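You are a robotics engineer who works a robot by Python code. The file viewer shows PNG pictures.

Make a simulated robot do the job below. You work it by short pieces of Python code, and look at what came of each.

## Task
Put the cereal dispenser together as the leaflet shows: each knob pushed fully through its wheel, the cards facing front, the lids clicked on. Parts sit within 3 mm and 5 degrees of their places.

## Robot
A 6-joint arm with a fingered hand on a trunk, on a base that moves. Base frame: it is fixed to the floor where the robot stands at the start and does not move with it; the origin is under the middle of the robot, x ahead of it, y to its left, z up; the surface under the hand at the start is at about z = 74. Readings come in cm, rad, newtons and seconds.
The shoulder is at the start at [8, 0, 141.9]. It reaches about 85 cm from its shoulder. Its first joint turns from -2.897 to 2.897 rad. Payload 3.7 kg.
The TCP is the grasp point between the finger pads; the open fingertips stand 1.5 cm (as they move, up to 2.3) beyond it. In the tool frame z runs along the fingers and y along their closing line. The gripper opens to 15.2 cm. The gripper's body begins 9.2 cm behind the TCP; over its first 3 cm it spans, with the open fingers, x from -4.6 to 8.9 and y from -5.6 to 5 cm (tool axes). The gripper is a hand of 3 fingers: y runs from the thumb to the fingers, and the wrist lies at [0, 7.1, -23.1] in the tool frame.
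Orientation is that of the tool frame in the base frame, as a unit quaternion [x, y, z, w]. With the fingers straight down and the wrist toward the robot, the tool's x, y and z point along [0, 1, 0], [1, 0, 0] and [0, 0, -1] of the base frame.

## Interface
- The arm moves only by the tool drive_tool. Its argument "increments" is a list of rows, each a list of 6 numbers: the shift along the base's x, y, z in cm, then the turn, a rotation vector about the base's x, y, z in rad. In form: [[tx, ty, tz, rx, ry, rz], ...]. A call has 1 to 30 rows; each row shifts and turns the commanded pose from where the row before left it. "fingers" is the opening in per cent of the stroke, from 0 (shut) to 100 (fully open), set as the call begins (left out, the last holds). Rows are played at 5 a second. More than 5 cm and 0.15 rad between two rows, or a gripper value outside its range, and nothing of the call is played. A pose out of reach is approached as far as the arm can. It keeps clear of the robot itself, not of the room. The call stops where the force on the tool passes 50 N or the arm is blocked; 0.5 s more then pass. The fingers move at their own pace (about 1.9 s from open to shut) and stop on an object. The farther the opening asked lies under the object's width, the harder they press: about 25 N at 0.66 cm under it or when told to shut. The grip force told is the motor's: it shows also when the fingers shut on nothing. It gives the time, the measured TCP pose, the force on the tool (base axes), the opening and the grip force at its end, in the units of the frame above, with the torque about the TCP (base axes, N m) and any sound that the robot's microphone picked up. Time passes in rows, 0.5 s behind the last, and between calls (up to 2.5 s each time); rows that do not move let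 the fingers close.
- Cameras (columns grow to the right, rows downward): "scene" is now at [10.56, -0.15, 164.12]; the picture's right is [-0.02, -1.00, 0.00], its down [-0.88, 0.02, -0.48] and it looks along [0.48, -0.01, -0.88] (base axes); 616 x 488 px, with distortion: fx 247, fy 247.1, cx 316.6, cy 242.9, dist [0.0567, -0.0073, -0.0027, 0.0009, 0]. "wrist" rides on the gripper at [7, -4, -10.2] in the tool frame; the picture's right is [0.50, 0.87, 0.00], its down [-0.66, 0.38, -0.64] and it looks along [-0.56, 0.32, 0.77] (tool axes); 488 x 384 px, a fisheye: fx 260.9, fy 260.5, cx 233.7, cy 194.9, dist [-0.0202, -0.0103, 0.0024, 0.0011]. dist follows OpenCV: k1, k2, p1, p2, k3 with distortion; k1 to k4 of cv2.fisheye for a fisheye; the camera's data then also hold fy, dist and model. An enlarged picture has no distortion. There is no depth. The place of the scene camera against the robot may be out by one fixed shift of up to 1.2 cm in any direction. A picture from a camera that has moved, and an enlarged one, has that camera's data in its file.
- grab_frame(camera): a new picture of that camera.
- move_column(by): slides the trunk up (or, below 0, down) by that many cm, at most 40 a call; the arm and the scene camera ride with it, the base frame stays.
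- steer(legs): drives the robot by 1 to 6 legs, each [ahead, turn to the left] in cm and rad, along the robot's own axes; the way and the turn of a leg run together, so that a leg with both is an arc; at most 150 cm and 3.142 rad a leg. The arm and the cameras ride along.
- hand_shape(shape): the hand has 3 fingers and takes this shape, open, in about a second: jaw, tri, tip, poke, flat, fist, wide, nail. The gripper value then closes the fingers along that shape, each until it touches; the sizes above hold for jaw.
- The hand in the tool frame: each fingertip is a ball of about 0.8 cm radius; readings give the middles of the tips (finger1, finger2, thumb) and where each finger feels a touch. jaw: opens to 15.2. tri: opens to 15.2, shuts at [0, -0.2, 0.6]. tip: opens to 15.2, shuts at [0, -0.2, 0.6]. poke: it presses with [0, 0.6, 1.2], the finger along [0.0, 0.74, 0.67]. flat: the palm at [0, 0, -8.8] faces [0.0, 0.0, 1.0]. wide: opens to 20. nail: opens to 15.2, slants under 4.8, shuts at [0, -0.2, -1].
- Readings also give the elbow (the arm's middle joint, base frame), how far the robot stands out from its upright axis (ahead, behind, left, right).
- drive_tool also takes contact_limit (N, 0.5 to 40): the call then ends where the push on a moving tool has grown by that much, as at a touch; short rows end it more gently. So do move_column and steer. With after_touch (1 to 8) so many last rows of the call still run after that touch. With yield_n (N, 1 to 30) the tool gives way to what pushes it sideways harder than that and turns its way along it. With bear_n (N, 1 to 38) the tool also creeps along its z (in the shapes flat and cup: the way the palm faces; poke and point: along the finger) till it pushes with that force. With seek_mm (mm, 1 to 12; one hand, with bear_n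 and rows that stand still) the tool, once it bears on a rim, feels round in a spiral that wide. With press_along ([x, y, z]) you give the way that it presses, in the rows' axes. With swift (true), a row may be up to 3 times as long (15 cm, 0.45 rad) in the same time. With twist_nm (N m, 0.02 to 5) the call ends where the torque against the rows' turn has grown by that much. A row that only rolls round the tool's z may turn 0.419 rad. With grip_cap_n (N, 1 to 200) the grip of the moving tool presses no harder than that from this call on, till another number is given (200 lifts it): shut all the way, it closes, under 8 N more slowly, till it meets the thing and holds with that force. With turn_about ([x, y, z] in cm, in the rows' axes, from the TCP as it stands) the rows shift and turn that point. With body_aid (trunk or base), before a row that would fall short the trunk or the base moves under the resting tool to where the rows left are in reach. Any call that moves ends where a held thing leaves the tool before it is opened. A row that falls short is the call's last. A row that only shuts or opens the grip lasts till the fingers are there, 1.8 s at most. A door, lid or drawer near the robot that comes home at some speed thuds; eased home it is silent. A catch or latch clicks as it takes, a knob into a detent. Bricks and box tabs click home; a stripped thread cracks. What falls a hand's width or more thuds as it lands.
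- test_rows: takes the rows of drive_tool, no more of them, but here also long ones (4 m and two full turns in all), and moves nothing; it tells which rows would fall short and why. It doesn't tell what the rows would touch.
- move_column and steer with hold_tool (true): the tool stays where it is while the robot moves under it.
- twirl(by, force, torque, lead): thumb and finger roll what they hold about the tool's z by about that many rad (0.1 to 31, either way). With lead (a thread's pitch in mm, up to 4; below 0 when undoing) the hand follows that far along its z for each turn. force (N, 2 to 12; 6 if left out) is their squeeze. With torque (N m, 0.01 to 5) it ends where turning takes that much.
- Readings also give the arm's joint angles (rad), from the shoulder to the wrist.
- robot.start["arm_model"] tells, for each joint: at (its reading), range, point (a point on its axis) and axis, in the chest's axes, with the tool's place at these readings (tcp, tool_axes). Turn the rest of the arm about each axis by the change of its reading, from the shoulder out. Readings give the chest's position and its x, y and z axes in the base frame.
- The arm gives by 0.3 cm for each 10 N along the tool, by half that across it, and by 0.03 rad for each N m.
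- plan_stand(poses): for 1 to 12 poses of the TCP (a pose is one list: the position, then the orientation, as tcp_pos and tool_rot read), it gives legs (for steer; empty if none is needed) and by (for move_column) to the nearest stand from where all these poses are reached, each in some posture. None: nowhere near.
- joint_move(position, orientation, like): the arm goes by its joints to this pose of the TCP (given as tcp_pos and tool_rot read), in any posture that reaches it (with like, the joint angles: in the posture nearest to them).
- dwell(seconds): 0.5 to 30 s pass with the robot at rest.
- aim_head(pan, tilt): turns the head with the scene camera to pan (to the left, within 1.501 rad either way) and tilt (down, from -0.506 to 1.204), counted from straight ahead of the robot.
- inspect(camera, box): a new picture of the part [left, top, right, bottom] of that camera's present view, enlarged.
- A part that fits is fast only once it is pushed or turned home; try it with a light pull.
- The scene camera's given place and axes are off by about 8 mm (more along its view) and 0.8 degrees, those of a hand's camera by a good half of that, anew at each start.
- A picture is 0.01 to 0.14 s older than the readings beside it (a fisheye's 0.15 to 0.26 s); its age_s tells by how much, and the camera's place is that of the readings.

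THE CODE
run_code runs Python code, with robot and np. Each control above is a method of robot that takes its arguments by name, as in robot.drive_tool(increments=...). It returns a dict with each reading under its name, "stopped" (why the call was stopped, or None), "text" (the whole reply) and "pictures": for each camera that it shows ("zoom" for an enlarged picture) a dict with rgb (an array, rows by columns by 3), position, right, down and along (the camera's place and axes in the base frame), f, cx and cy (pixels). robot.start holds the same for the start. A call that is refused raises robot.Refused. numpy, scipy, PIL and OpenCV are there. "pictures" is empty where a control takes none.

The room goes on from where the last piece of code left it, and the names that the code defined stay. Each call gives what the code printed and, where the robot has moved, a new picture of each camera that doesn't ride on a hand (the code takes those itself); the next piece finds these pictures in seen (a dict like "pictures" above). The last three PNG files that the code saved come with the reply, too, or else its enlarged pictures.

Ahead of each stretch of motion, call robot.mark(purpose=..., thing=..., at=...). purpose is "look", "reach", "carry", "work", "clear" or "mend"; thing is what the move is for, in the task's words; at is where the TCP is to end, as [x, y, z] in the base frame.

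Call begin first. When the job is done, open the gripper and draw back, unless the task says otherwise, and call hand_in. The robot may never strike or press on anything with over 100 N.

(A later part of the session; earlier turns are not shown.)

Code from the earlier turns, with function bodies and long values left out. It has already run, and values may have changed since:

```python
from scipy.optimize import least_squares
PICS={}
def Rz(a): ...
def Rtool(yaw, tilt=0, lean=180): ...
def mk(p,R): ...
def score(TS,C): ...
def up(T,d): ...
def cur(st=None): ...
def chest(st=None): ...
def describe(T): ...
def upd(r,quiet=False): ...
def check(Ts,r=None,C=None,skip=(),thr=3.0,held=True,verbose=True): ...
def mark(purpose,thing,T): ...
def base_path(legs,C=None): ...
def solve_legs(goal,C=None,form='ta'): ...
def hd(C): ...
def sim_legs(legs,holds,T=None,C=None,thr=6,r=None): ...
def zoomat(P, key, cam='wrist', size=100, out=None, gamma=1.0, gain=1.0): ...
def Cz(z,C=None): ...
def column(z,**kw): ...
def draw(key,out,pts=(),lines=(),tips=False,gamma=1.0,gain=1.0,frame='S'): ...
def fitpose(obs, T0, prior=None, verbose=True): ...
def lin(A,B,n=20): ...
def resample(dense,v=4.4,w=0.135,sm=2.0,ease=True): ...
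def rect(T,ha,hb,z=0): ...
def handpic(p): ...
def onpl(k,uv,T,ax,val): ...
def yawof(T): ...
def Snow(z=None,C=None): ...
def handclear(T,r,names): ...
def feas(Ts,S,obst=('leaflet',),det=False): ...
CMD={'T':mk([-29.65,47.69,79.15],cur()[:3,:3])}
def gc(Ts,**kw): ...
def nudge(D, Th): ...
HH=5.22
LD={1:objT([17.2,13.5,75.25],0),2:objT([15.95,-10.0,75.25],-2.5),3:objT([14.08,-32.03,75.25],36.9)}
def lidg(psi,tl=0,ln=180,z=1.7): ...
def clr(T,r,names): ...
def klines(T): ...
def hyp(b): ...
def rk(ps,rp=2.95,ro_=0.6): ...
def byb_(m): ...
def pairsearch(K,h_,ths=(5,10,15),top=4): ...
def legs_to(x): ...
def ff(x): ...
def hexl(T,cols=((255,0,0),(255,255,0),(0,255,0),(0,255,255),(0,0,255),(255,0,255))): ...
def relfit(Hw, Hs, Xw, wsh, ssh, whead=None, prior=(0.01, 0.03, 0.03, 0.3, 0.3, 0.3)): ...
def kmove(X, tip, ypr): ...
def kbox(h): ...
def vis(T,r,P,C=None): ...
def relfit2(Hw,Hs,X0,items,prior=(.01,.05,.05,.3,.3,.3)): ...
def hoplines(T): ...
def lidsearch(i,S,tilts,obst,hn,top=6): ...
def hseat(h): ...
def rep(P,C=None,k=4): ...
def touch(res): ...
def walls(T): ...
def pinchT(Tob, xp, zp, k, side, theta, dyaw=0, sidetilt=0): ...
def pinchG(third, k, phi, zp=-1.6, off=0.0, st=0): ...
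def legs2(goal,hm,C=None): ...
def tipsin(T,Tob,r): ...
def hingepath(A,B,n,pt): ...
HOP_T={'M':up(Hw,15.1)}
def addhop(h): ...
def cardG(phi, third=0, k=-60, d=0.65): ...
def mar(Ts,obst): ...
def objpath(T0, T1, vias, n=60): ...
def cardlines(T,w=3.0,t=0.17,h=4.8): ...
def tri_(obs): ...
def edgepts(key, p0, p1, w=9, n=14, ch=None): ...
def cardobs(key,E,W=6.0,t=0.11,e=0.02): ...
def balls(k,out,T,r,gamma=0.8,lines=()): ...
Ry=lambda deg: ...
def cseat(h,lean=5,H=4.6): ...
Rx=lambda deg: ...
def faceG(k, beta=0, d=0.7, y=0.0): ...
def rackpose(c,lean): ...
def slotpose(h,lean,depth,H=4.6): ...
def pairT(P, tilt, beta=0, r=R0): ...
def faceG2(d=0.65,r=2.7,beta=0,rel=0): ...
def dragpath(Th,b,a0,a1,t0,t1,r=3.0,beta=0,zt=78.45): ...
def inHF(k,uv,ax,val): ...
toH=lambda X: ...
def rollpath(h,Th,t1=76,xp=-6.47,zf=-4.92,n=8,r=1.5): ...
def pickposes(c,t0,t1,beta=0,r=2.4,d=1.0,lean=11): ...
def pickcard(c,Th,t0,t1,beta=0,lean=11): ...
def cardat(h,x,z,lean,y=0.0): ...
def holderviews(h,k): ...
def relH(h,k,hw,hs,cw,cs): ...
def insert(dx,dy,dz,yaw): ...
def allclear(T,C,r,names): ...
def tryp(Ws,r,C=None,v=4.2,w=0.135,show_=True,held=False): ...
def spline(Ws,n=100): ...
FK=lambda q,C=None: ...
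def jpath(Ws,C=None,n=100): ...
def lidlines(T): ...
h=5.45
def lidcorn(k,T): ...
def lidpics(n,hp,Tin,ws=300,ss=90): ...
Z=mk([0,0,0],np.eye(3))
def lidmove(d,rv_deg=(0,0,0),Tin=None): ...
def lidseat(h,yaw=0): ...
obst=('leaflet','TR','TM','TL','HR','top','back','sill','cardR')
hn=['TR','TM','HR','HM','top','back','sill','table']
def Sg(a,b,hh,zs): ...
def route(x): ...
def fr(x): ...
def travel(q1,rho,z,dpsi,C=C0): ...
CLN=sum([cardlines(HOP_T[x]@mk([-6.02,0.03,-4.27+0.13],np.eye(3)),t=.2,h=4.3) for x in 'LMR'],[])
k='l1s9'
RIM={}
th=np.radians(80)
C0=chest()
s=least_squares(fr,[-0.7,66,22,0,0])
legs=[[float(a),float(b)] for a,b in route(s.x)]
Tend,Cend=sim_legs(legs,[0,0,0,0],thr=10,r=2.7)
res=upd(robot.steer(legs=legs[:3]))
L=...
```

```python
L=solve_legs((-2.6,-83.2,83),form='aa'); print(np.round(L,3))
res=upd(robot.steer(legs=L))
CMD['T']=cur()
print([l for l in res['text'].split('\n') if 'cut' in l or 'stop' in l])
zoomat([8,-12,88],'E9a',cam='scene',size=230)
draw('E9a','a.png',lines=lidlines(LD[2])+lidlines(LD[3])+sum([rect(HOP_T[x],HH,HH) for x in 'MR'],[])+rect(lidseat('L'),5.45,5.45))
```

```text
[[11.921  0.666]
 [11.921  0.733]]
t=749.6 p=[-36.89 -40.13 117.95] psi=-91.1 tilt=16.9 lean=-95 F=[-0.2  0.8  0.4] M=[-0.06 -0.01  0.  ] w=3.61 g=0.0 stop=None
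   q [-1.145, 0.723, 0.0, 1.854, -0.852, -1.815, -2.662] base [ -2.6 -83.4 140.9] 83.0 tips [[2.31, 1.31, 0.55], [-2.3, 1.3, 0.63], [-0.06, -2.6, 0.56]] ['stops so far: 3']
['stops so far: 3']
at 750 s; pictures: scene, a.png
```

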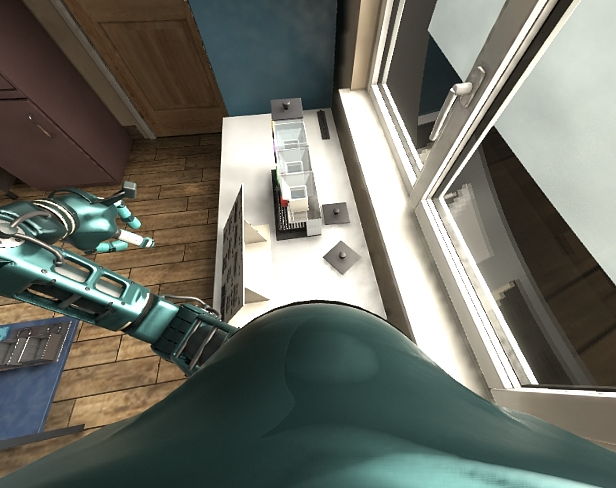

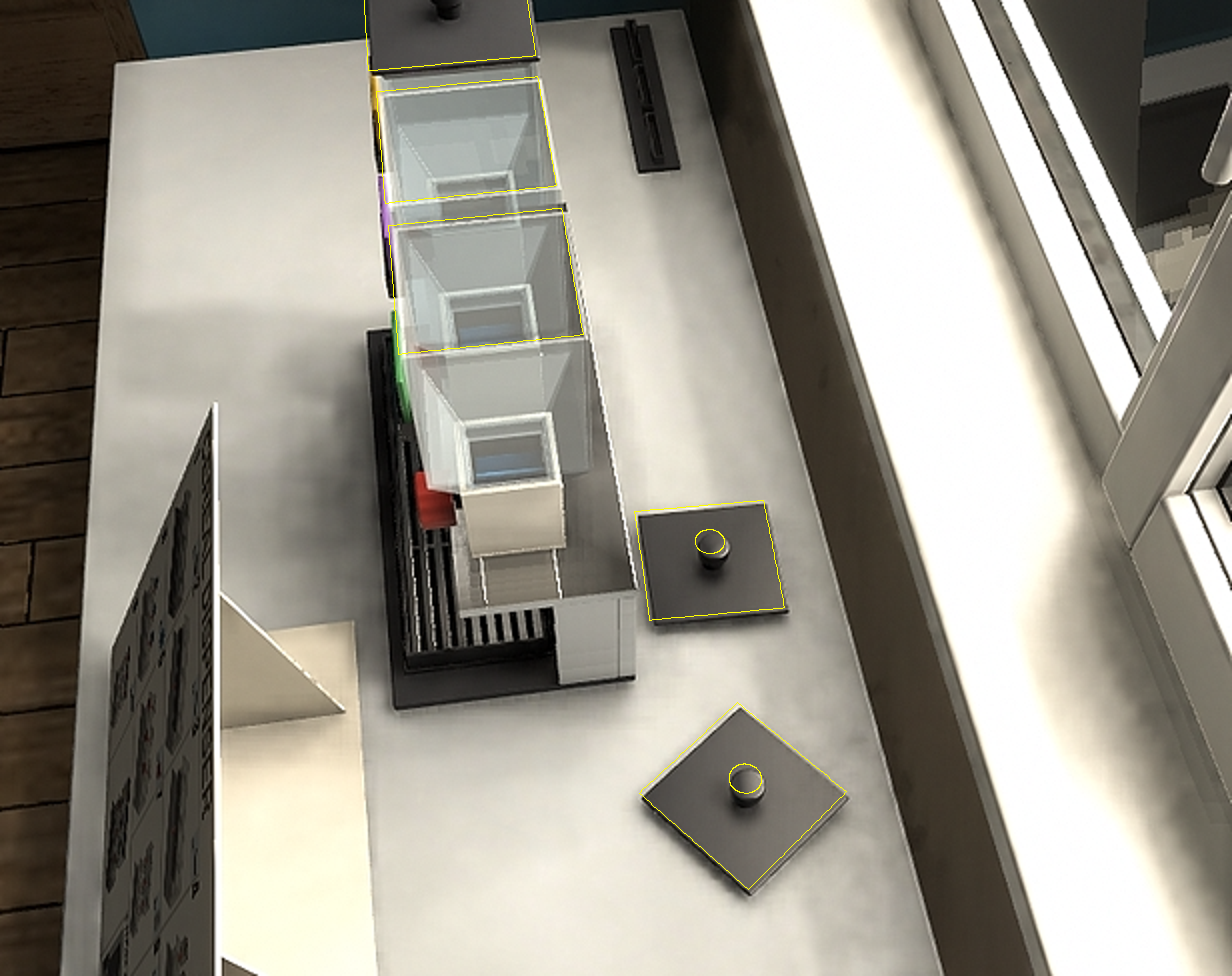

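```python
zoomat([-0.3,-3,109.3],'E9b',cam='scene',size=110); draw('E9b','a.png')
zoomat([15,-21,75.3],'E9c',cam='scene',size=104); draw('E9c','b.png',gamma=0.8)
zoomat([-6,-8,103],'E9d',cam='scene',size=90); draw('E9d','c.png',lines=CLN)
```

```text
at 750 s; pictures: a.png, b.png, c.png
```

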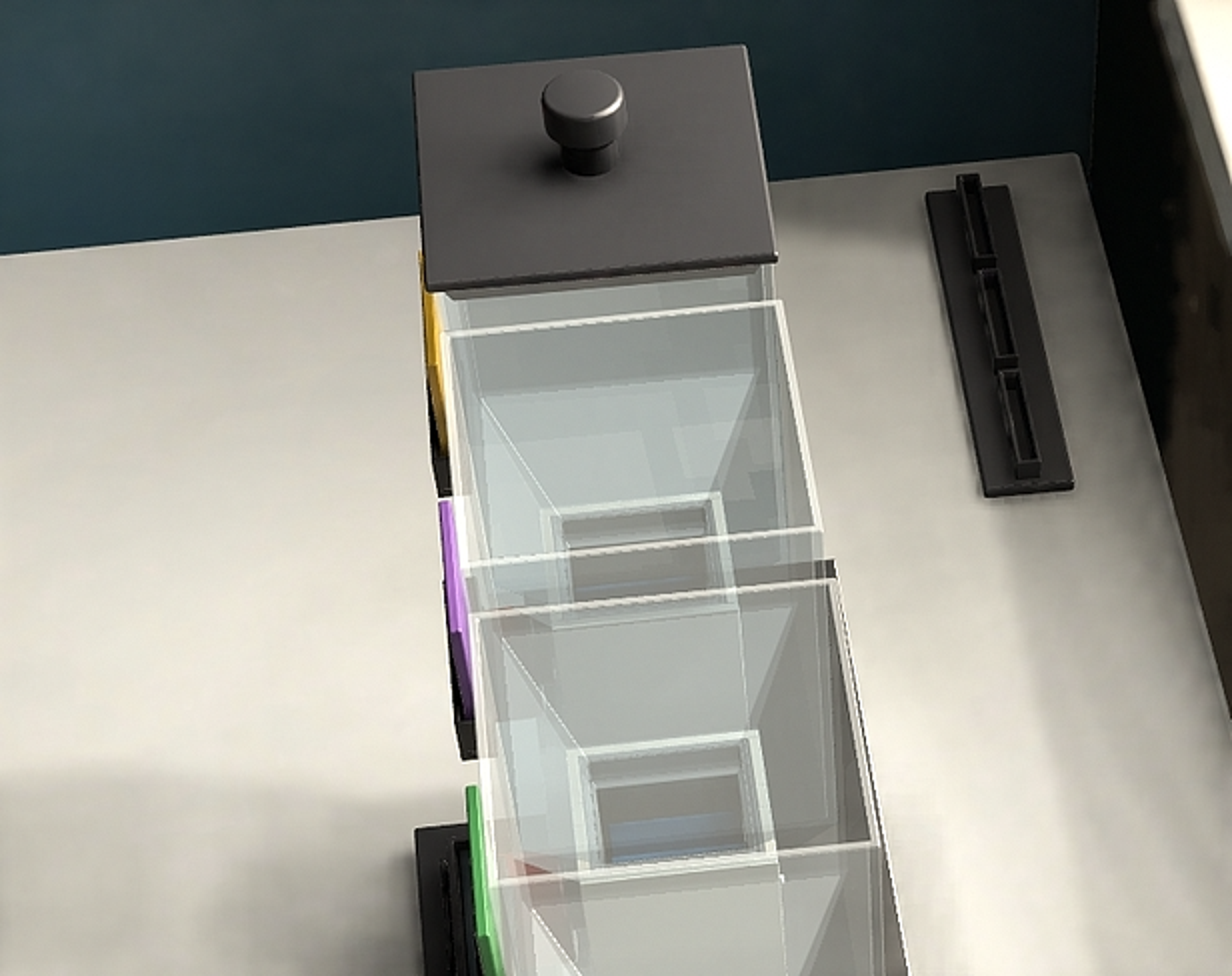

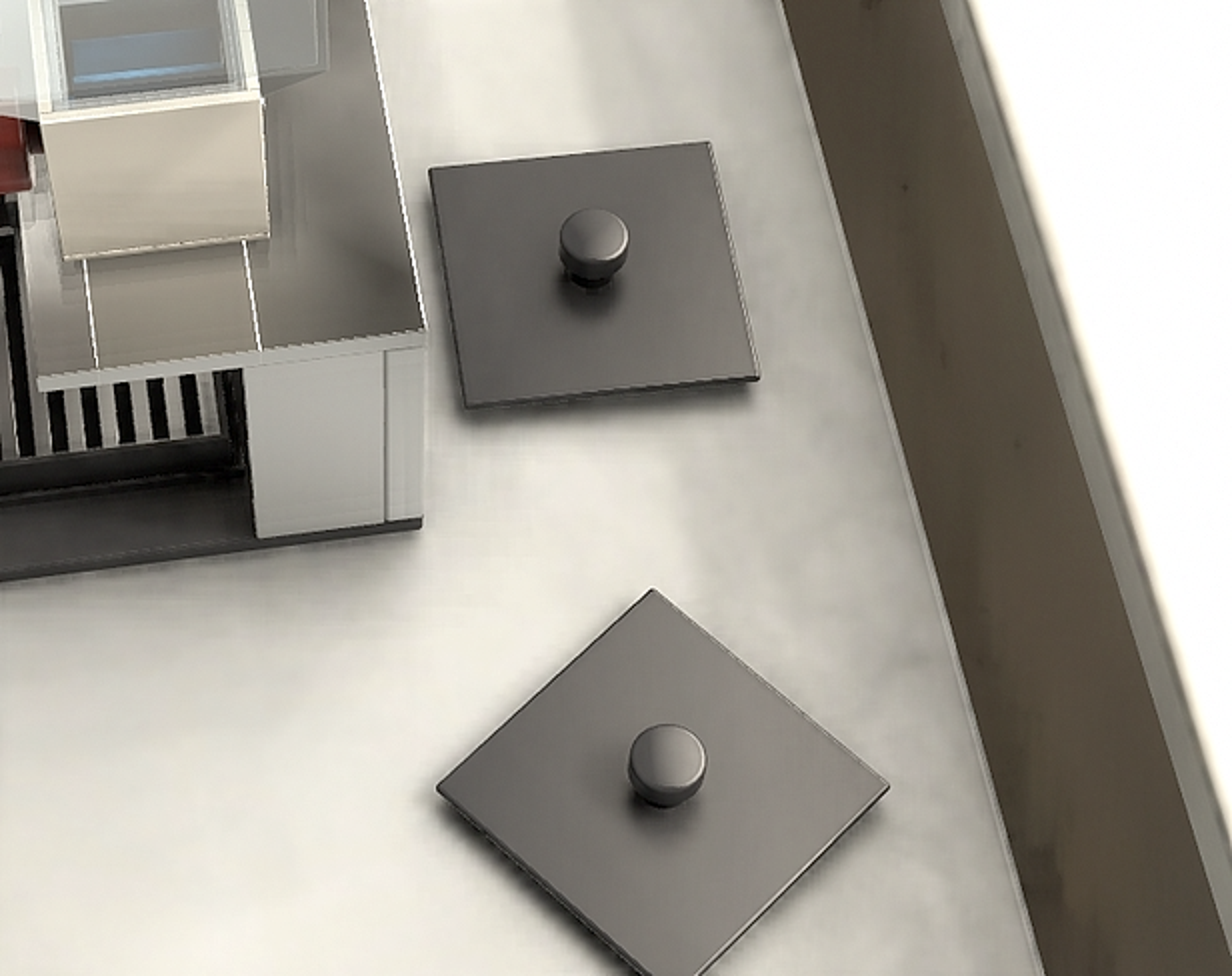

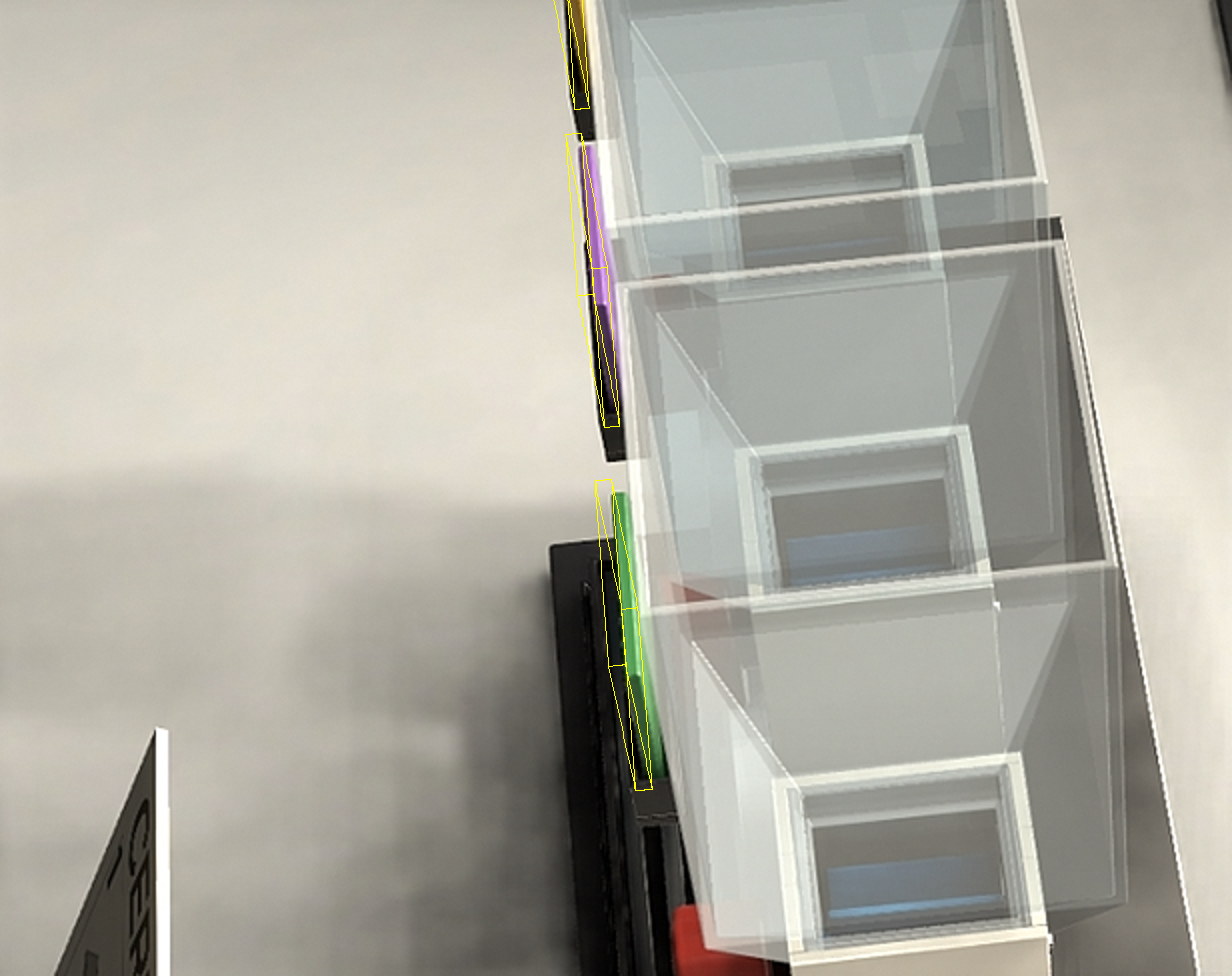

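```python
def quad(k,cs,z):
    P=np.array([onpl(k,c,Z,2,z) for c in cs]); d=[P[(i+1)%4]-P[i] for i in range(4)]
    yw=np.mean([(np.degrees(np.arctan2(v[1],v[0]))+45)%90-45 for v in d])
    print(P[:,:2].tolist(),'centre',P.mean(0).round(2),'yaw',round(yw,2),[round(float(np.linalg.norm(v)),2) for v in d]); return P.mean(0),yw
quad('E9b',[(443,331),(781,299),(823,532),(465,570)],109.3)
quad('E9b',[(471,613),(836,578),(880,847),(492,887)],109.3)
quad('E9b',[(413,71),(747,43),(777,254),(426,284)],109.62)
quad('E9c',[(428,168),(711,141),(761,377),(464,404)],75.3)
P=np.array([onpl('E9c',c,Z,2,75.3) for c in [(652,588),(890,787),(436,788)]]); print(P,(P[1]+P[2])/2,np.degrees(np.arctan2(*(P[0]-P[2])[[1,0]])),np.degrees(np.arctan2(*(P[0]-P[1])[[1,0]]))-90)
C0=chest()
for tl,ln,ps in [(22,270,246),(22,268,245),(23,270,245),(22,272,243),(23,272,243),(22.5,266,244),(22.5,270,248)]:
    Tp=mk(LD[2][:3,3],np.eye(3))@lidg(ps,tl,ln,1.55); Tq=lidseat('M',0.4)@np.linalg.inv(LD[2])@Tp
    print(tl,ln,ps,[round(score(Tp,Cz(z))[0],2) for z in (100,116,120,122,124)],[round(score(up(Tp,12),Cz(z))[0],2) for z in (120,124)],[round(score(up(Tq,d),Cz(z))[0],2) for z in (124,128,132) for d in (0,3)],clr(Tp,2.5,hn[:-1]),[t[2] for t in tipsin(Tp,LD[2],1.85)])
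```

```text
[[-5.2, 4.58], [5.2, 4.47], [5.15, -6.11], [-5.23, -6.09]] centre [ -0.02  -0.79 109.3 ] yaw -0.29 [10.4, 10.58, 10.38, 10.67]
[[-5.18, -7.89], [5.27, -8.07], [5.09, -18.59], [-5.33, -18.43]] centre [ -0.04 -13.24 109.3 ] yaw -0.92 [10.45, 10.52, 10.42, 10.54]
[[-5.33, 17.35], [5.63, 17.14], [5.3, 6.19], [-5.55, 6.44]] centre [  0.01  11.78 109.62] yaw -1.32 [10.96, 10.95, 10.85, 10.91]
[[10.31, -5.49], [21.26, -5.86], [20.9, -16.75], [9.96, -16.28]] centre [ 15.61 -11.1   75.3 ] yaw -2.04 [10.96, 10.9, 10.95, 10.8]
[[ 15.26 -24.87  75.3 ]
 [ 21.75 -33.67  75.3 ]
 [  6.53 -31.42  75.3 ]] [ 14.14  -32.545  75.3  ] 36.8803971471949 36.408774567772355
22 270 246 [np.float64(0.06), np.float64(0.08), np.float64(0.09), np.float64(0.09), np.float64(0.1)] [np.float64(0.07), np.float64(0.07)] [np.float64(0.03), np.float64(-0.09), np.float64(0.06), np.float64(0.04), np.float64(0.06), np.float64(0.06)] {'back': (0.96, 'fing1', 5)} [np.float64(0.99), np.float64(1.48), np.float64(2.18)]
22 268 245 [np.float64(0.08), np.float64(0.11), np.float64(0.13), np.float64(0.15), np.float64(0.17)] [np.float64(0.09), np.float64(0.1)] [np.float64(0.02), np.float64(-0.09), np.float64(0.05), np.float64(0.03), np.float64(0.06), np.float64(0.05)] {'back': (0.89, 'fing1', 5)} [np.float64(1.0), np.float64(1.47), np.float64(2.19)]
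23 270 245 [np.float64(0.08), np.float64(0.11), np.float64(0.12), np.float64(0.13), np.float64(0.14)] [np.float64(0.09), np.float64(0.1)] [np.float64(0.06), np.float64(0.02), np.float64(0.09), np.float64(0.07), np.float64(0.09), np.float64(0.09)] {'back': (0.95, 'fing1', 5)} [np.float64(0.96), np.float64(1.49), np.float64(2.21)]
22 272 243 [np.float64(0.12), np.float64(0.15), np.float64(0.17), np.float64(0.19), np.float64(0.18)] [np.float64(0.13), np.float64(0.14)] [np.float64(0.01), np.float64(-0.1), np.float64(0.04), np.float64(0.02), np.float64(0.05), np.float64(0.05)] {'back': (0.99, 'fing1', 5), 'sill': (1.39, 'cam', 6)} [np.float64(0.96), np.float64(1.54), np.float64(2.16)]
23 272 243 [np.float64(0.12), np.float64(0.15), np.float64(0.17), np.float64(0.18), np.float64(0.2)] [np.float64(0.14), np.float64(0.14)] [np.float64(0.05), np.float64(0.01), np.float64(0.08), np.float64(0.06), np.float64(0.08), np.float64(0.08)] {'back': (1.0, 'fing1', 5), 'sill': (1.38, 'cam', 6)} [np.float64(0.93), np.float64(1.54), np.float64(2.18)]
22.5 266 244 [np.float64(0.1), np.float64(0.15), np.float64(0.18), np.float64(0.2), np.float64(0.2)] [np.float64(0.12), np.float64(0.13)] [np.float64(0.03), np.float64(-0.08), np.float64(0.06), np.float64(0.04), np.float64(0.07), np.float64(0.07)] {'back': (0.83, 'fing1', 5)} [np.float64(0.99), np.float64(1.45), np.float64(2.21)]
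22.5 270 248 [np.float64(0.02), np.float64(0.02), np.float64(0.02), np.float64(0.02), np.float64(0.02)] [np.float64(0.02), np.float64(0.02)] [np.float64(0.05), np.float64(0.01), np.float64(0.08), np.float64(0.06), np.float64(0.09), np.float64(0.09)] {'back': (0.98, 'fing1', 5)} [np.float64(0.99), np.float64(1.45), np.float64(2.21)]
at 750 s; pictures: none, as the robot has not moved
```

```python
LD[3]=mk([13.9,-32.15,75.3],Rz(np.radians(36.9))); LD[2]=mk([15.35,-10.72,75.3],Rz(np.radians(-1.8)))
HOP_T['M']=mk([-0.28,-0.44,109.3],Rz(np.radians(-0.2))); HOP_T['R']=mk([-0.3,-12.92,109.3],Rz(np.radians(-0.75)))
allobs=['TR','TM','HR','HM','top','back','sill','leaflet','prop','prop2','wall','cardR']
ZS_=np.arange(96,147,2.)
out=[]
for tl in (20,21,22,23):
  best=[]
  for ln in range(250,280,4):
    for ps in range(240,268,3):
        Tq=mk(lidseat('M')[:3,3],np.eye(3))@lidg(ps,tl,ln,1.5); Gl=np.linalg.inv(lidseat('M'))@Tq
        m2,c2,q2_=feas([Tq,up(Tq,2.5)],Snow(ZS_),obst=obst,det=True)
        Tp=LD[3]@mk([0,0,0],Rz(-np.pi/2))@Gl
        m1,c1,q1_=feas([Tp,up(Tp,5)],Snow(ZS_),obst=obst,det=True)
        s1=np.where(q1_[:,6]<0,np.minimum(m1,c1/15),-9); s2=np.where(q2_[:,6]<0,np.minimum(m2,c2/15),-9); j1=s1.argmax(); j2=s2.argmax()
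        tp=[t[2] for t in tipsin(Tp,LD[3],1.85)]
        best.append((round(float(min(s1[j1],s2[j2])),3),ln,ps,float(ZS_[s1>0.12].max()) if (s1>0.12).any() else None,round(float(s1[j1]),2),float(ZS_[j2]),round(float(m2[j2]),2),round(float(handclear(Tp,2.7,allobs)),1),float(q2_[j2,6].round(2)),round(float(max(tp)-min(tp)),2)))
  print(tl); [print('   ',b) for b in sorted(best,reverse=True)[:5]]
```

```text
20
    (0.029, 270, 261, 144.0, 0.87, 132.0, 0.03, 7.6, -2.93, 1.02)
    (0.027, 274, 261, 144.0, 0.88, 132.0, 0.03, 7.4, -2.94, 1.05)
    (0.027, 266, 261, 144.0, 0.85, 132.0, 0.03, 7.8, -2.92, 0.99)
    (0.023, 270, 258, 144.0, 0.83, 132.0, 0.02, 7.8, -2.85, 1.04)
    (0.021, 278, 261, 144.0, 0.87, 132.0, 0.02, 7.1, -2.95, 1.07)
21
    (0.064, 270, 261, 144.0, 0.87, 132.0, 0.06, 7.8, -2.93, 1.07)
    (0.061, 266, 261, 142.0, 0.86, 132.0, 0.06, 8.0, -2.93, 1.04)
    (0.06, 274, 261, 144.0, 0.87, 132.0, 0.06, 7.5, -2.94, 1.1)
    (0.058, 270, 258, 144.0, 0.84, 132.0, 0.06, 8.0, -2.86, 1.09)
    (0.056, 274, 258, 144.0, 0.86, 132.0, 0.06, 7.7, -2.86, 1.12)
22
    (0.091, 270, 258, 142.0, 0.85, 132.0, 0.09, 8.1, -2.86, 1.14)
    (0.09, 274, 258, 144.0, 0.87, 132.0, 0.09, 7.9, -2.87, 1.17)
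    (0.088, 266, 258, 142.0, 0.83, 132.0, 0.09, 8.1, -2.85, 1.12)
    (0.084, 278, 258, 144.0, 0.86, 132.0, 0.08, 7.6, -2.87, 1.18)
    (0.083, 270, 255, 142.0, 0.81, 132.0, 0.08, 8.0, -2.78, 1.16)
23
    (0.124, 270, 258, 142.0, 0.85, 132.0, 0.12, 8.2, -2.86, 1.19)
    (0.122, 274, 258, 144.0, 0.86, 132.0, 0.12, 8.0, -2.87, 1.21)
    (0.12, 266, 258, 142.0, 0.83, 132.0, 0.12, 8.1, -2.86, 1.17)
    (0.117, 278, 258, 144.0, 0.85, 132.0, 0.12, 7.8, -2.88, 1.23)
    (0.116, 270, 255, 142.0, 0.82, 132.0, 0.12, 8.0, -2.79, 1.21)
at 750 s; pictures: none, as the robot has not moved
```

```python
Tq=mk(lidseat('M')[:3,3],np.eye(3))@lidg(258,21.5,264,1.55); G3=np.linalg.inv(lidseat('M'))@Tq
LD3=LD[3]@mk([0,0,0],Rz(-np.pi/2)); Tp3=LD3@G3
print(describe(Tp3),tipsin(Tp3,LD3,1.85),score(Tp3,Cz(132)),score(Tq,Cz(132)))
P1=up(Tp3,4.5+(chest()[2,3]-132))
W1=mk([-17,-33,114],Rtool(245,17,245)); W2=mk([4,-32,104],Rtool(218,20,222))
Ts,m,j,o=tryp([CMD['T'],W1,W2,P1],2.7)
check(Ts,r=2.7,thr=9)
check([up(P1,-d) for d in range(10)],C=[up(chest(),-d) for d in range(10)],r=2.7,thr=9)
```

```text
p=[ 13.71 -32.26  77.41] psi=-154.9 tilt=21.5 lean=-149 [array([ 1.39, -1.16,  1.15]), array([-1.75, -0.53,  1.27]), array([0.37, 1.68, 2.22])] (np.float64(0.8793726508377429), array([-0.063,  0.192,  0.   ,  1.403, -0.999, -1.128, -1.819])) (np.float64(0.06834224164999939), array([-0.138,  1.314,  0.   ,  0.538, -0.241, -0.803, -2.833]))
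n=17 min margin 0.16 at 2 q=[-0.956  0.635  0.     1.986 -0.858 -1.844 -2.685] maxjump 0.12 end q=[-0.063  0.188  0.     1.578 -0.94  -1.225 -1.973] clear: {}
   p=[-34.75 -39.17 117.61] psi=-93.7 tilt=16.9 lean=-97 0.18 [-1.1   0.7   0.    1.89 -0.86 -1.83 -2.67]
   p=[-27.57 -36.15 116.4 ] psi=-102.3 tilt=16.8 lean=-104 0.16 [-0.96  0.63  0.    1.99 -0.86 -1.84 -2.69]
   p=[-20.22 -33.74 114.84] psi=-111.1 tilt=16.8 lean=-112 0.17 [-0.8   0.57  0.    2.05 -0.85 -1.84 -2.68]
   p=[-12.76 -32.36 112.72] psi=-120.3 tilt=17.4 lean=-120 0.21 [-0.64  0.49  0.    2.09 -0.85 -1.8  -2.64]
   p=[ -5.42 -31.89 109.88] psi=-129.8 tilt=18.4 lean=-128 0.27 [-0.49  0.4   0.    2.1  -0.85 -1.73 -2.57]
   p=[  1.44 -31.93 106.  ] psi=-138.7 tilt=19.6 lean=-135 0.38 [-0.34  0.3   0.    2.05 -0.85 -1.63 -2.45]
   p=[  7.22 -32.1  100.68] psi=-146.1 tilt=20.5 lean=-141 0.53 [-0.21  0.22  0.    1.93 -0.86 -1.47 -2.3 ]
   p=[ 11.72 -32.21  94.2 ] psi=-151.9 tilt=21.2 lean=-146 0.7 [-0.11  0.19  0.    1.72 -0.9  -1.3  -2.09]
   p=[ 13.71 -32.26  90.8 ] psi=-154.9 tilt=21.5 lean=-149 0.78 [-0.06  0.19  0.    1.58 -0.94 -1.23 -1.97]
   p=[ 13.71 -32.26  90.8 ] psi=-154.9 tilt=21.5 lean=-149 0.78 [-0.06  0.19  0.    1.58 -0.94 -1.23 -1.97]
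n=17 min margin 0.16 at 2 q=[-0.956  0.635  0.     1.986 -0.858 -1.844 -2.685] maxjump 0.12 end q=[-0.063  0.188  0.     1.578 -0.94  -1.225 -1.973] clear: {'leaflet': (8.6, 'elbow', 5)}
n=10 min margin 0.78 at 2 q=[-0.063  0.188  0.     1.578 -0.94  -1.225 -1.973] maxjump 0.00 end q=[-0.063  0.188  0.     1.578 -0.94  -1.225 -1.973] clear: {'top': (8.03, 'fing1', 7), 'l3k': (2.67, 'fing0', 9), 'back': (8.03, 'fing1', 9), 'l3': (4.6, 'fing0', 9), 'table': (5.78, 'fing0', 9)}
at 750 s; pictures: none, as the robot has not moved
```

```python
mark('reach','lid',Tp3)
res=gc(Ts,r=2.7)
z0=chest()[2,3]; res=column(132); CMD['T']=up(CMD['T'],chest()[2,3]-z0)
zoomat(LD3[:3,3]+[0,0,1],'l3a',size=220)
draw('l3a','a.png',lines=lidlines(LD3),tips=True)
print(lidcorn('l3a',LD3),describe(handpic(PICS['l3a'])),describe(CMD['T']))
```

```text
t=753.4 p=[ 13.85 -32.34  90.68] psi=-155.1 tilt=21.4 lean=-149 F=[-0.4 -0.1 -0.2] M=[-0.   -0.02 -0.03] w=3.71 g=0.2 stop=None
   q [-0.063, 0.187, 0.0, 1.574, -0.939, -1.225, -1.969] base [ -2.6 -83.5 140.9] 83.0 tips [[2.31, 1.31, 0.55], [-2.3, 1.3, 0.63], [-0.04, -2.71, 0.6]] ["joints allow a turn about the tool's z of: [1.396, -0.698]", 'stops so far: 3']
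   meas-cmd [ 0.14 -0.07 -0.12] [-0.02  0.14 -0.21]
t=755.0 p=[ 13.83 -32.42  81.83] psi=-155.0 tilt=21.3 lean=-149 F=[-0.2 -0.5 -0.1] M=[ 0.01  0.01 -0.02] w=3.71 g=0.0 stop=None
   q [-0.061, 0.187, 0.0, 1.578, -0.937, -1.225, -1.972] base [ -2.7 -83.6 132.1] 83.0 tips [[2.31, 1.31, 0.55], [-2.3, 1.3, 0.63], [-0.04, -2.71, 0.6]] ['stops so far: 3']
{(-1, -1): array([583., 854.]), (-1, 1): array([177., 651.]), (1, -1): array([890., 401.]), (1, 1): array([301., 141.])} p=[ 13.68 -32.64  81.93] psi=-154.9 tilt=21.2 lean=-149 p=[ 13.71 -32.26  81.97] psi=-154.9 tilt=21.5 lean=-149
at 755 s; pictures: scene, a.png
```

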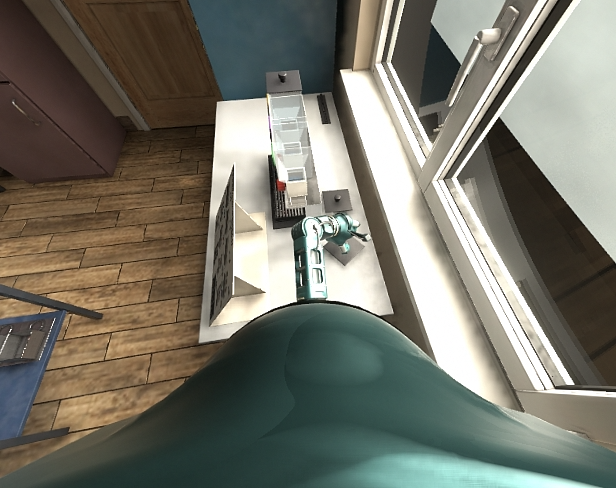

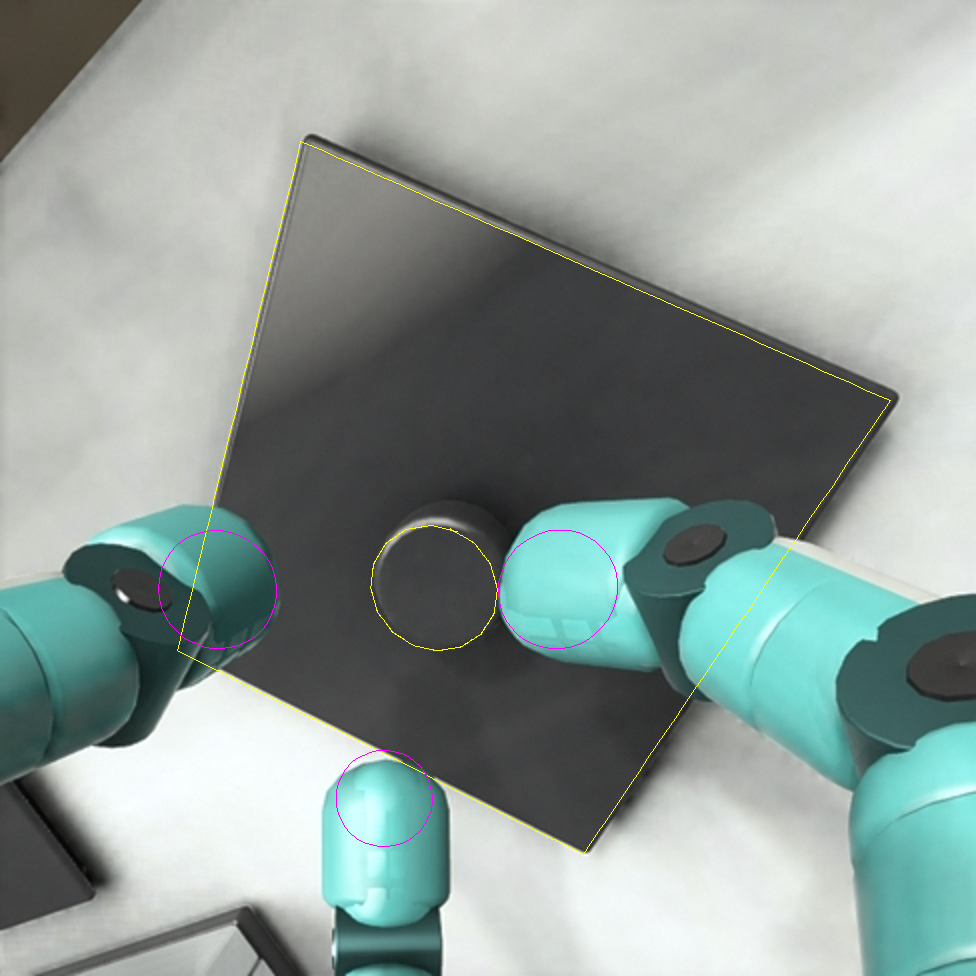

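```python
k='l3a'; Th=handpic(PICS[k])
obs=[(k,np.array([587,853.]),[-h,-h,0]),(k,np.array([900,396.]),[h,-h,0]),(k,np.array([306,134.]),[h,h,0]),
     (k,np.array([217,500.]),[[h,h,0],[-h,h,0]]),(k,np.array([300,708.]),[[-h,h,0],[-h,-h,0]])]
T3=fitpose(obs,LD3,prior=[.01,.01,1,3,3,.15])
T3=mk(T3[:3,3],Rz(np.radians(yawof(T3))))
Gd=up(G3,-0.08); Tg=T3@Gd; print(tipsin(Tg,T3,1.85),tipsin(Tg,T3,2.5))
D=nudge(Tg,Th)
Ts=resample(lin(CMD['T'],D),v=1.3)
m,j,o=check(Ts,r=2.6,skip=('l3','l3k'))
assert m>0.03 and j<0.3
mark('reach','lid',D)
res=gc(Ts,hold=3,contact_limit=2.5); print(touch(res))
zoomat(T3[:3,3]+[0,0,1],'l3b',size=260)
draw('l3b','a.png',lines=lidlines(T3),tips=True)
print(tipsin(handpic(PICS['l3b']),T3,1.85))
```

```text
fit p=[ 13.92 -32.29  75.33] yaw=-53.21 pitch=-0.05 roll=-0.08 res [0.6, 0.3, 0.4, 0.6, 0.0] sd deg [0.46 0.41 0.17] cm [0.02 0.02 0.05]
[array([ 1.39, -1.16,  1.07]), array([-1.75, -0.53,  1.19]), array([0.37, 1.68, 2.14])] [array([ 1.87, -1.56,  0.93]), array([-2.37, -0.71,  1.1 ]), array([0.49, 2.28, 2.38])]
n=6 min margin 0.80 at 0 q=[-0.062  0.192  0.     1.55  -0.948 -1.21  -1.952] maxjump 0.04 end q=[-0.063  0.203  0.     1.381 -1.01  -1.122 -1.807] clear: {'table': (1.39, 'fing0', 5)}
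t=757.9 p=[ 13.84 -32.11  77.38] psi=-155.0 tilt=21.7 lean=-150 F=[0.4 0.  1.5] M=[-0.    0.01  0.03] w=3.81 g=0.1 stop=None
   q [-0.063, 0.201, 0.0, 1.381, -1.011, -1.126, -1.808] base [ -2.7 -83.5 132.1] 83.0 tips [[2.31, 1.31, 0.55], [-2.3, 1.3, 0.63], [-0.04, -2.71, 0.6]] ['mean force: [0.21, 0.04, 0.95]', 'touch: [[1.91, 1.69, 1.49], -, -]', "joints allow a turn about the tool's z of: [5.236, -0.873]", 'stops so far: 3']
   meas-cmd [ 0.08 -0.09 -0.02] [-0.4  -0.11 -0.06]
 [[1.91, 1.69, 1.49], -, -]
[array([ 1.27, -1.03,  1.18]), array([-1.87, -0.39,  1.28]), array([0.24, 1.82, 2.25])]
at 758 s; pictures: scene, a.png
```

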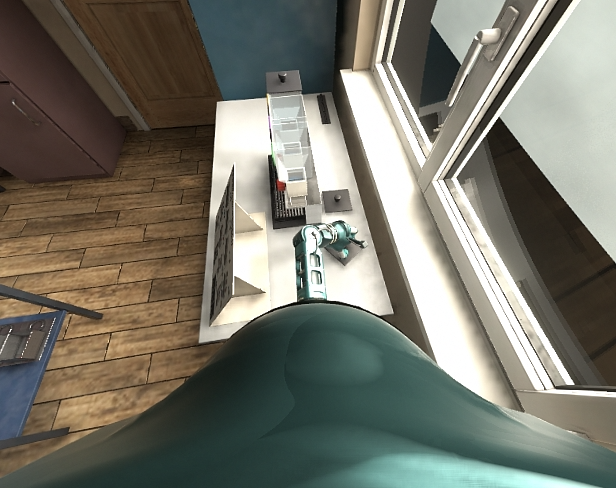

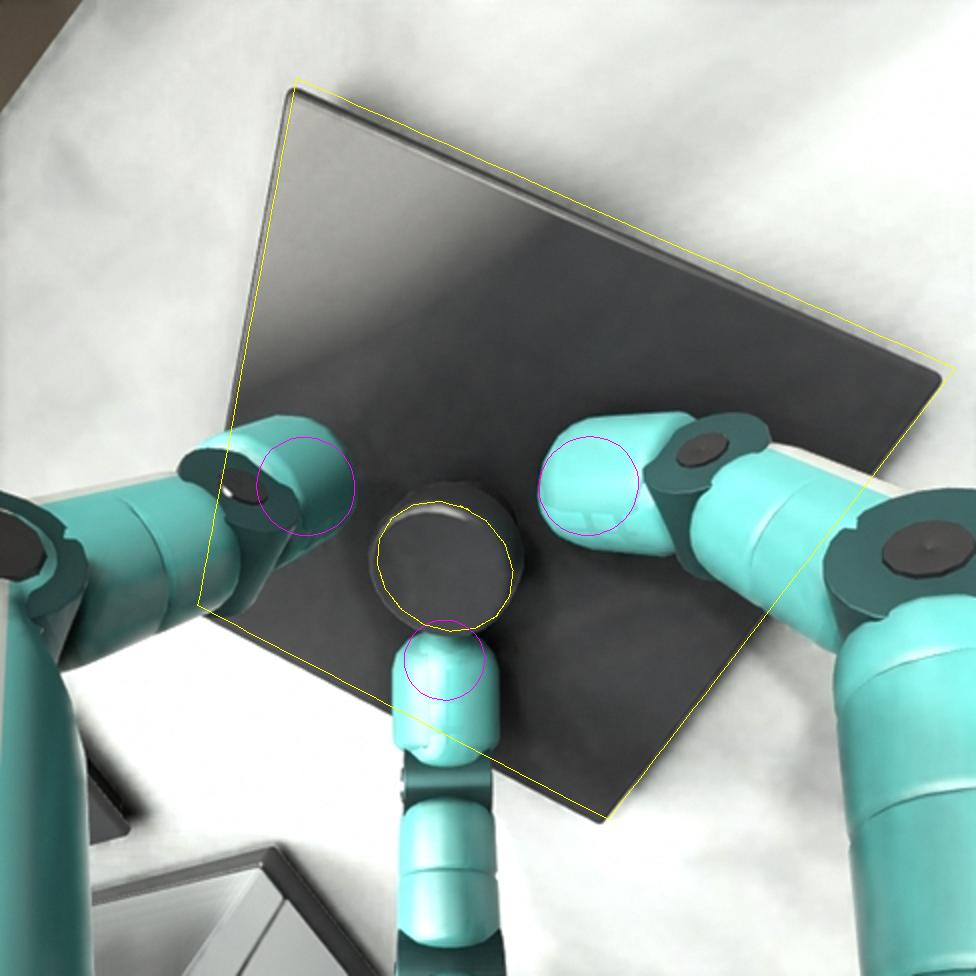

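```python
A=CMD['T']; mark('reach','lid',A)
res=gc([A,up(A,-0.1)],hold=4,fingers=0,grip_cap_n=15); print(touch(res))
zoomat(T3[:3,3]+[0,0,1],'l3c',size=260)
draw('l3c','a.png',lines=lidlines(T3),tips=True)
```

```text
t=760.1 p=[ 13.84 -32.19  77.16] psi=-155.0 tilt=21.7 lean=-150 F=[-0.2  1.3  1.7] M=[ 0.02  0.01 -0.03] w=2.2 g=10.2 stop=None
   q [-0.063, 0.201, 0.0, 1.375, -1.012, -1.122, -1.803] base [ -2.7 -83.6 132.1] 83.0 tips [[1.61, 1.05, 0.54], [-1.61, 1.04, 0.58], [0.01, -1.76, 0.6]] ['mean force: [-0.16, 0.09, 0.97]', 'touch: [[1.16, 0.62, 0.56], [-1.09, 0.72, 0.6], [0.04, -1.32, 0.45]]', "joints allow a turn about the tool's z of: [5.236, -0.873]", 'stops so far: 3']
   meas-cmd [ 0.07 -0.17 -0.14] [-0.25 -0.05 -0.03]
 [[1.16, 0.62, 0.56], [-1.09, 0.72, 0.6], [0.04, -1.32, 0.45]]
at 760 s; pictures: scene, a.png
```

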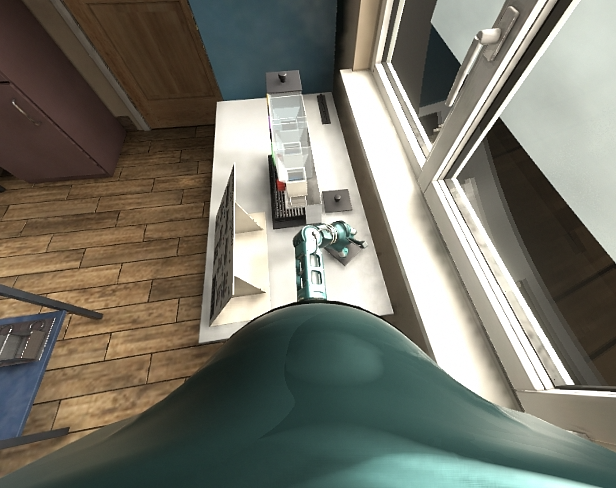

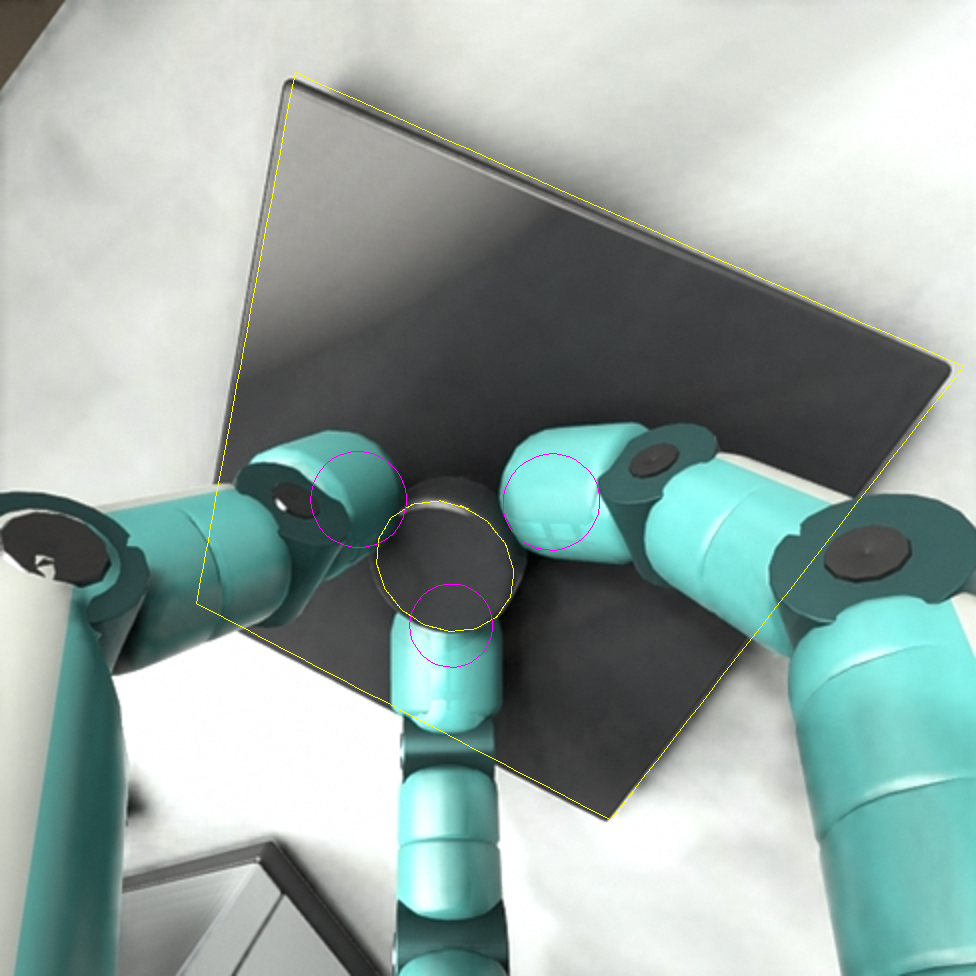

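```python
A=CMD['T']; mark('carry','lid',up(Tq,2.5))
res=gc([up(A,0.6),up(A,1.8),up(A,3.2),up(A,4.2)],hold=3); print(touch(res))
zoomat(T3[:3,3]+[0,0,5.2],'l3d',size=260)
Tin3=np.linalg.inv(handpic(PICS['l3c']))@T3
draw('l3d','a.png',lines=lidlines(handpic(PICS['l3d'])@Tin3),tips=True)
```

```text
t=761.6 p=[ 13.64 -32.26  81.33] psi=-155.0 tilt=21.8 lean=-150 F=[ 0.1  0.7 -1.1] M=[0.01 0.   0.01] w=2.24 g=15.0 stop=None
   q [-0.068, 0.19, 0.0, 1.548, -0.956, -1.216, -1.948] base [ -2.7 -83.5 132.1] 83.0 tips [[1.64, 0.9, 0.64], [-1.58, 0.89, 0.58], [0.01, -1.76, 0.6]] ['mean force: [-0.3, -0.28, -0.69]', 'touch: [[1.19, 0.59, 0.52], [-1.13, 0.78, 0.6], [-0.01, -1.25, 0.42]]', "joints allow a turn about the tool's z of: [1.396, -0.698]", 'stops so far: 3']
   meas-cmd [-0.13 -0.23 -0.17] [-0.27 -0.16 -0.12]
 [[1.19, 0.59, 0.52], [-1.13, 0.78, 0.6], [-0.01, -1.25, 0.42]]
at 762 s; pictures: scene, a.png
```

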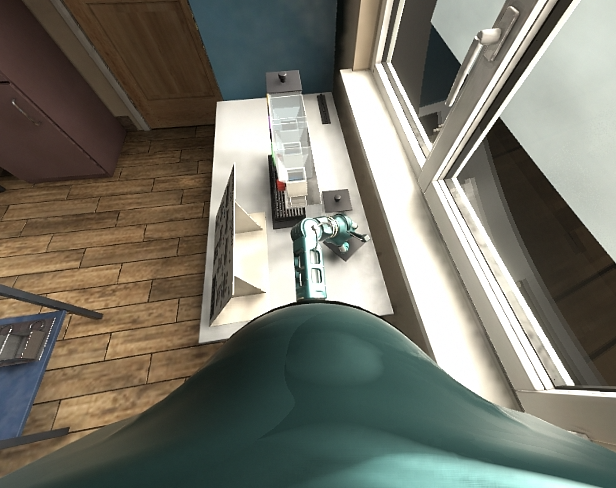

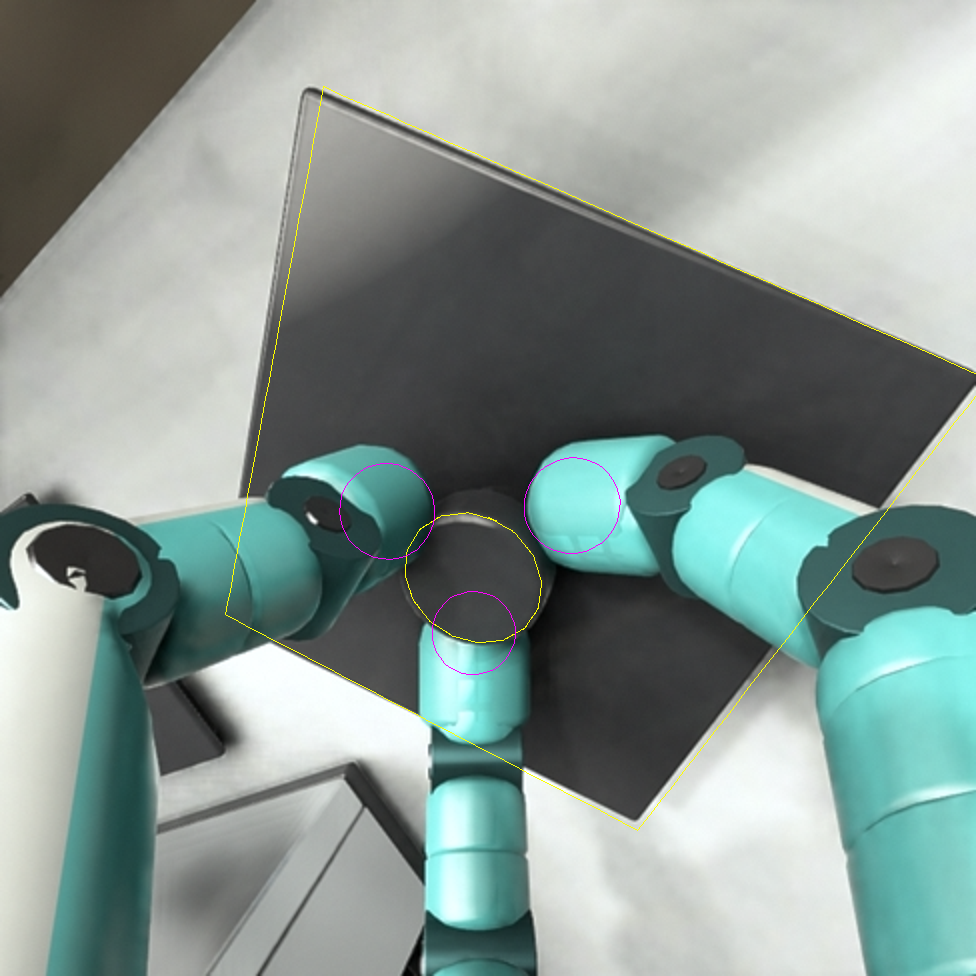

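```python
zoomat(T3[:3,3]+[0.5,-1,5.2],'l3e',size=290)
draw('l3e','a.png',gamma=0.8)
zoomat(T3[:3,3]+[0,0,4.2],'l3es',cam='scene',size=60)
draw('l3es','b.png',lines=lidlines(cur()@Tin3),gamma=0.8)
```

```text
at 762 s; pictures: a.png, b.png
```

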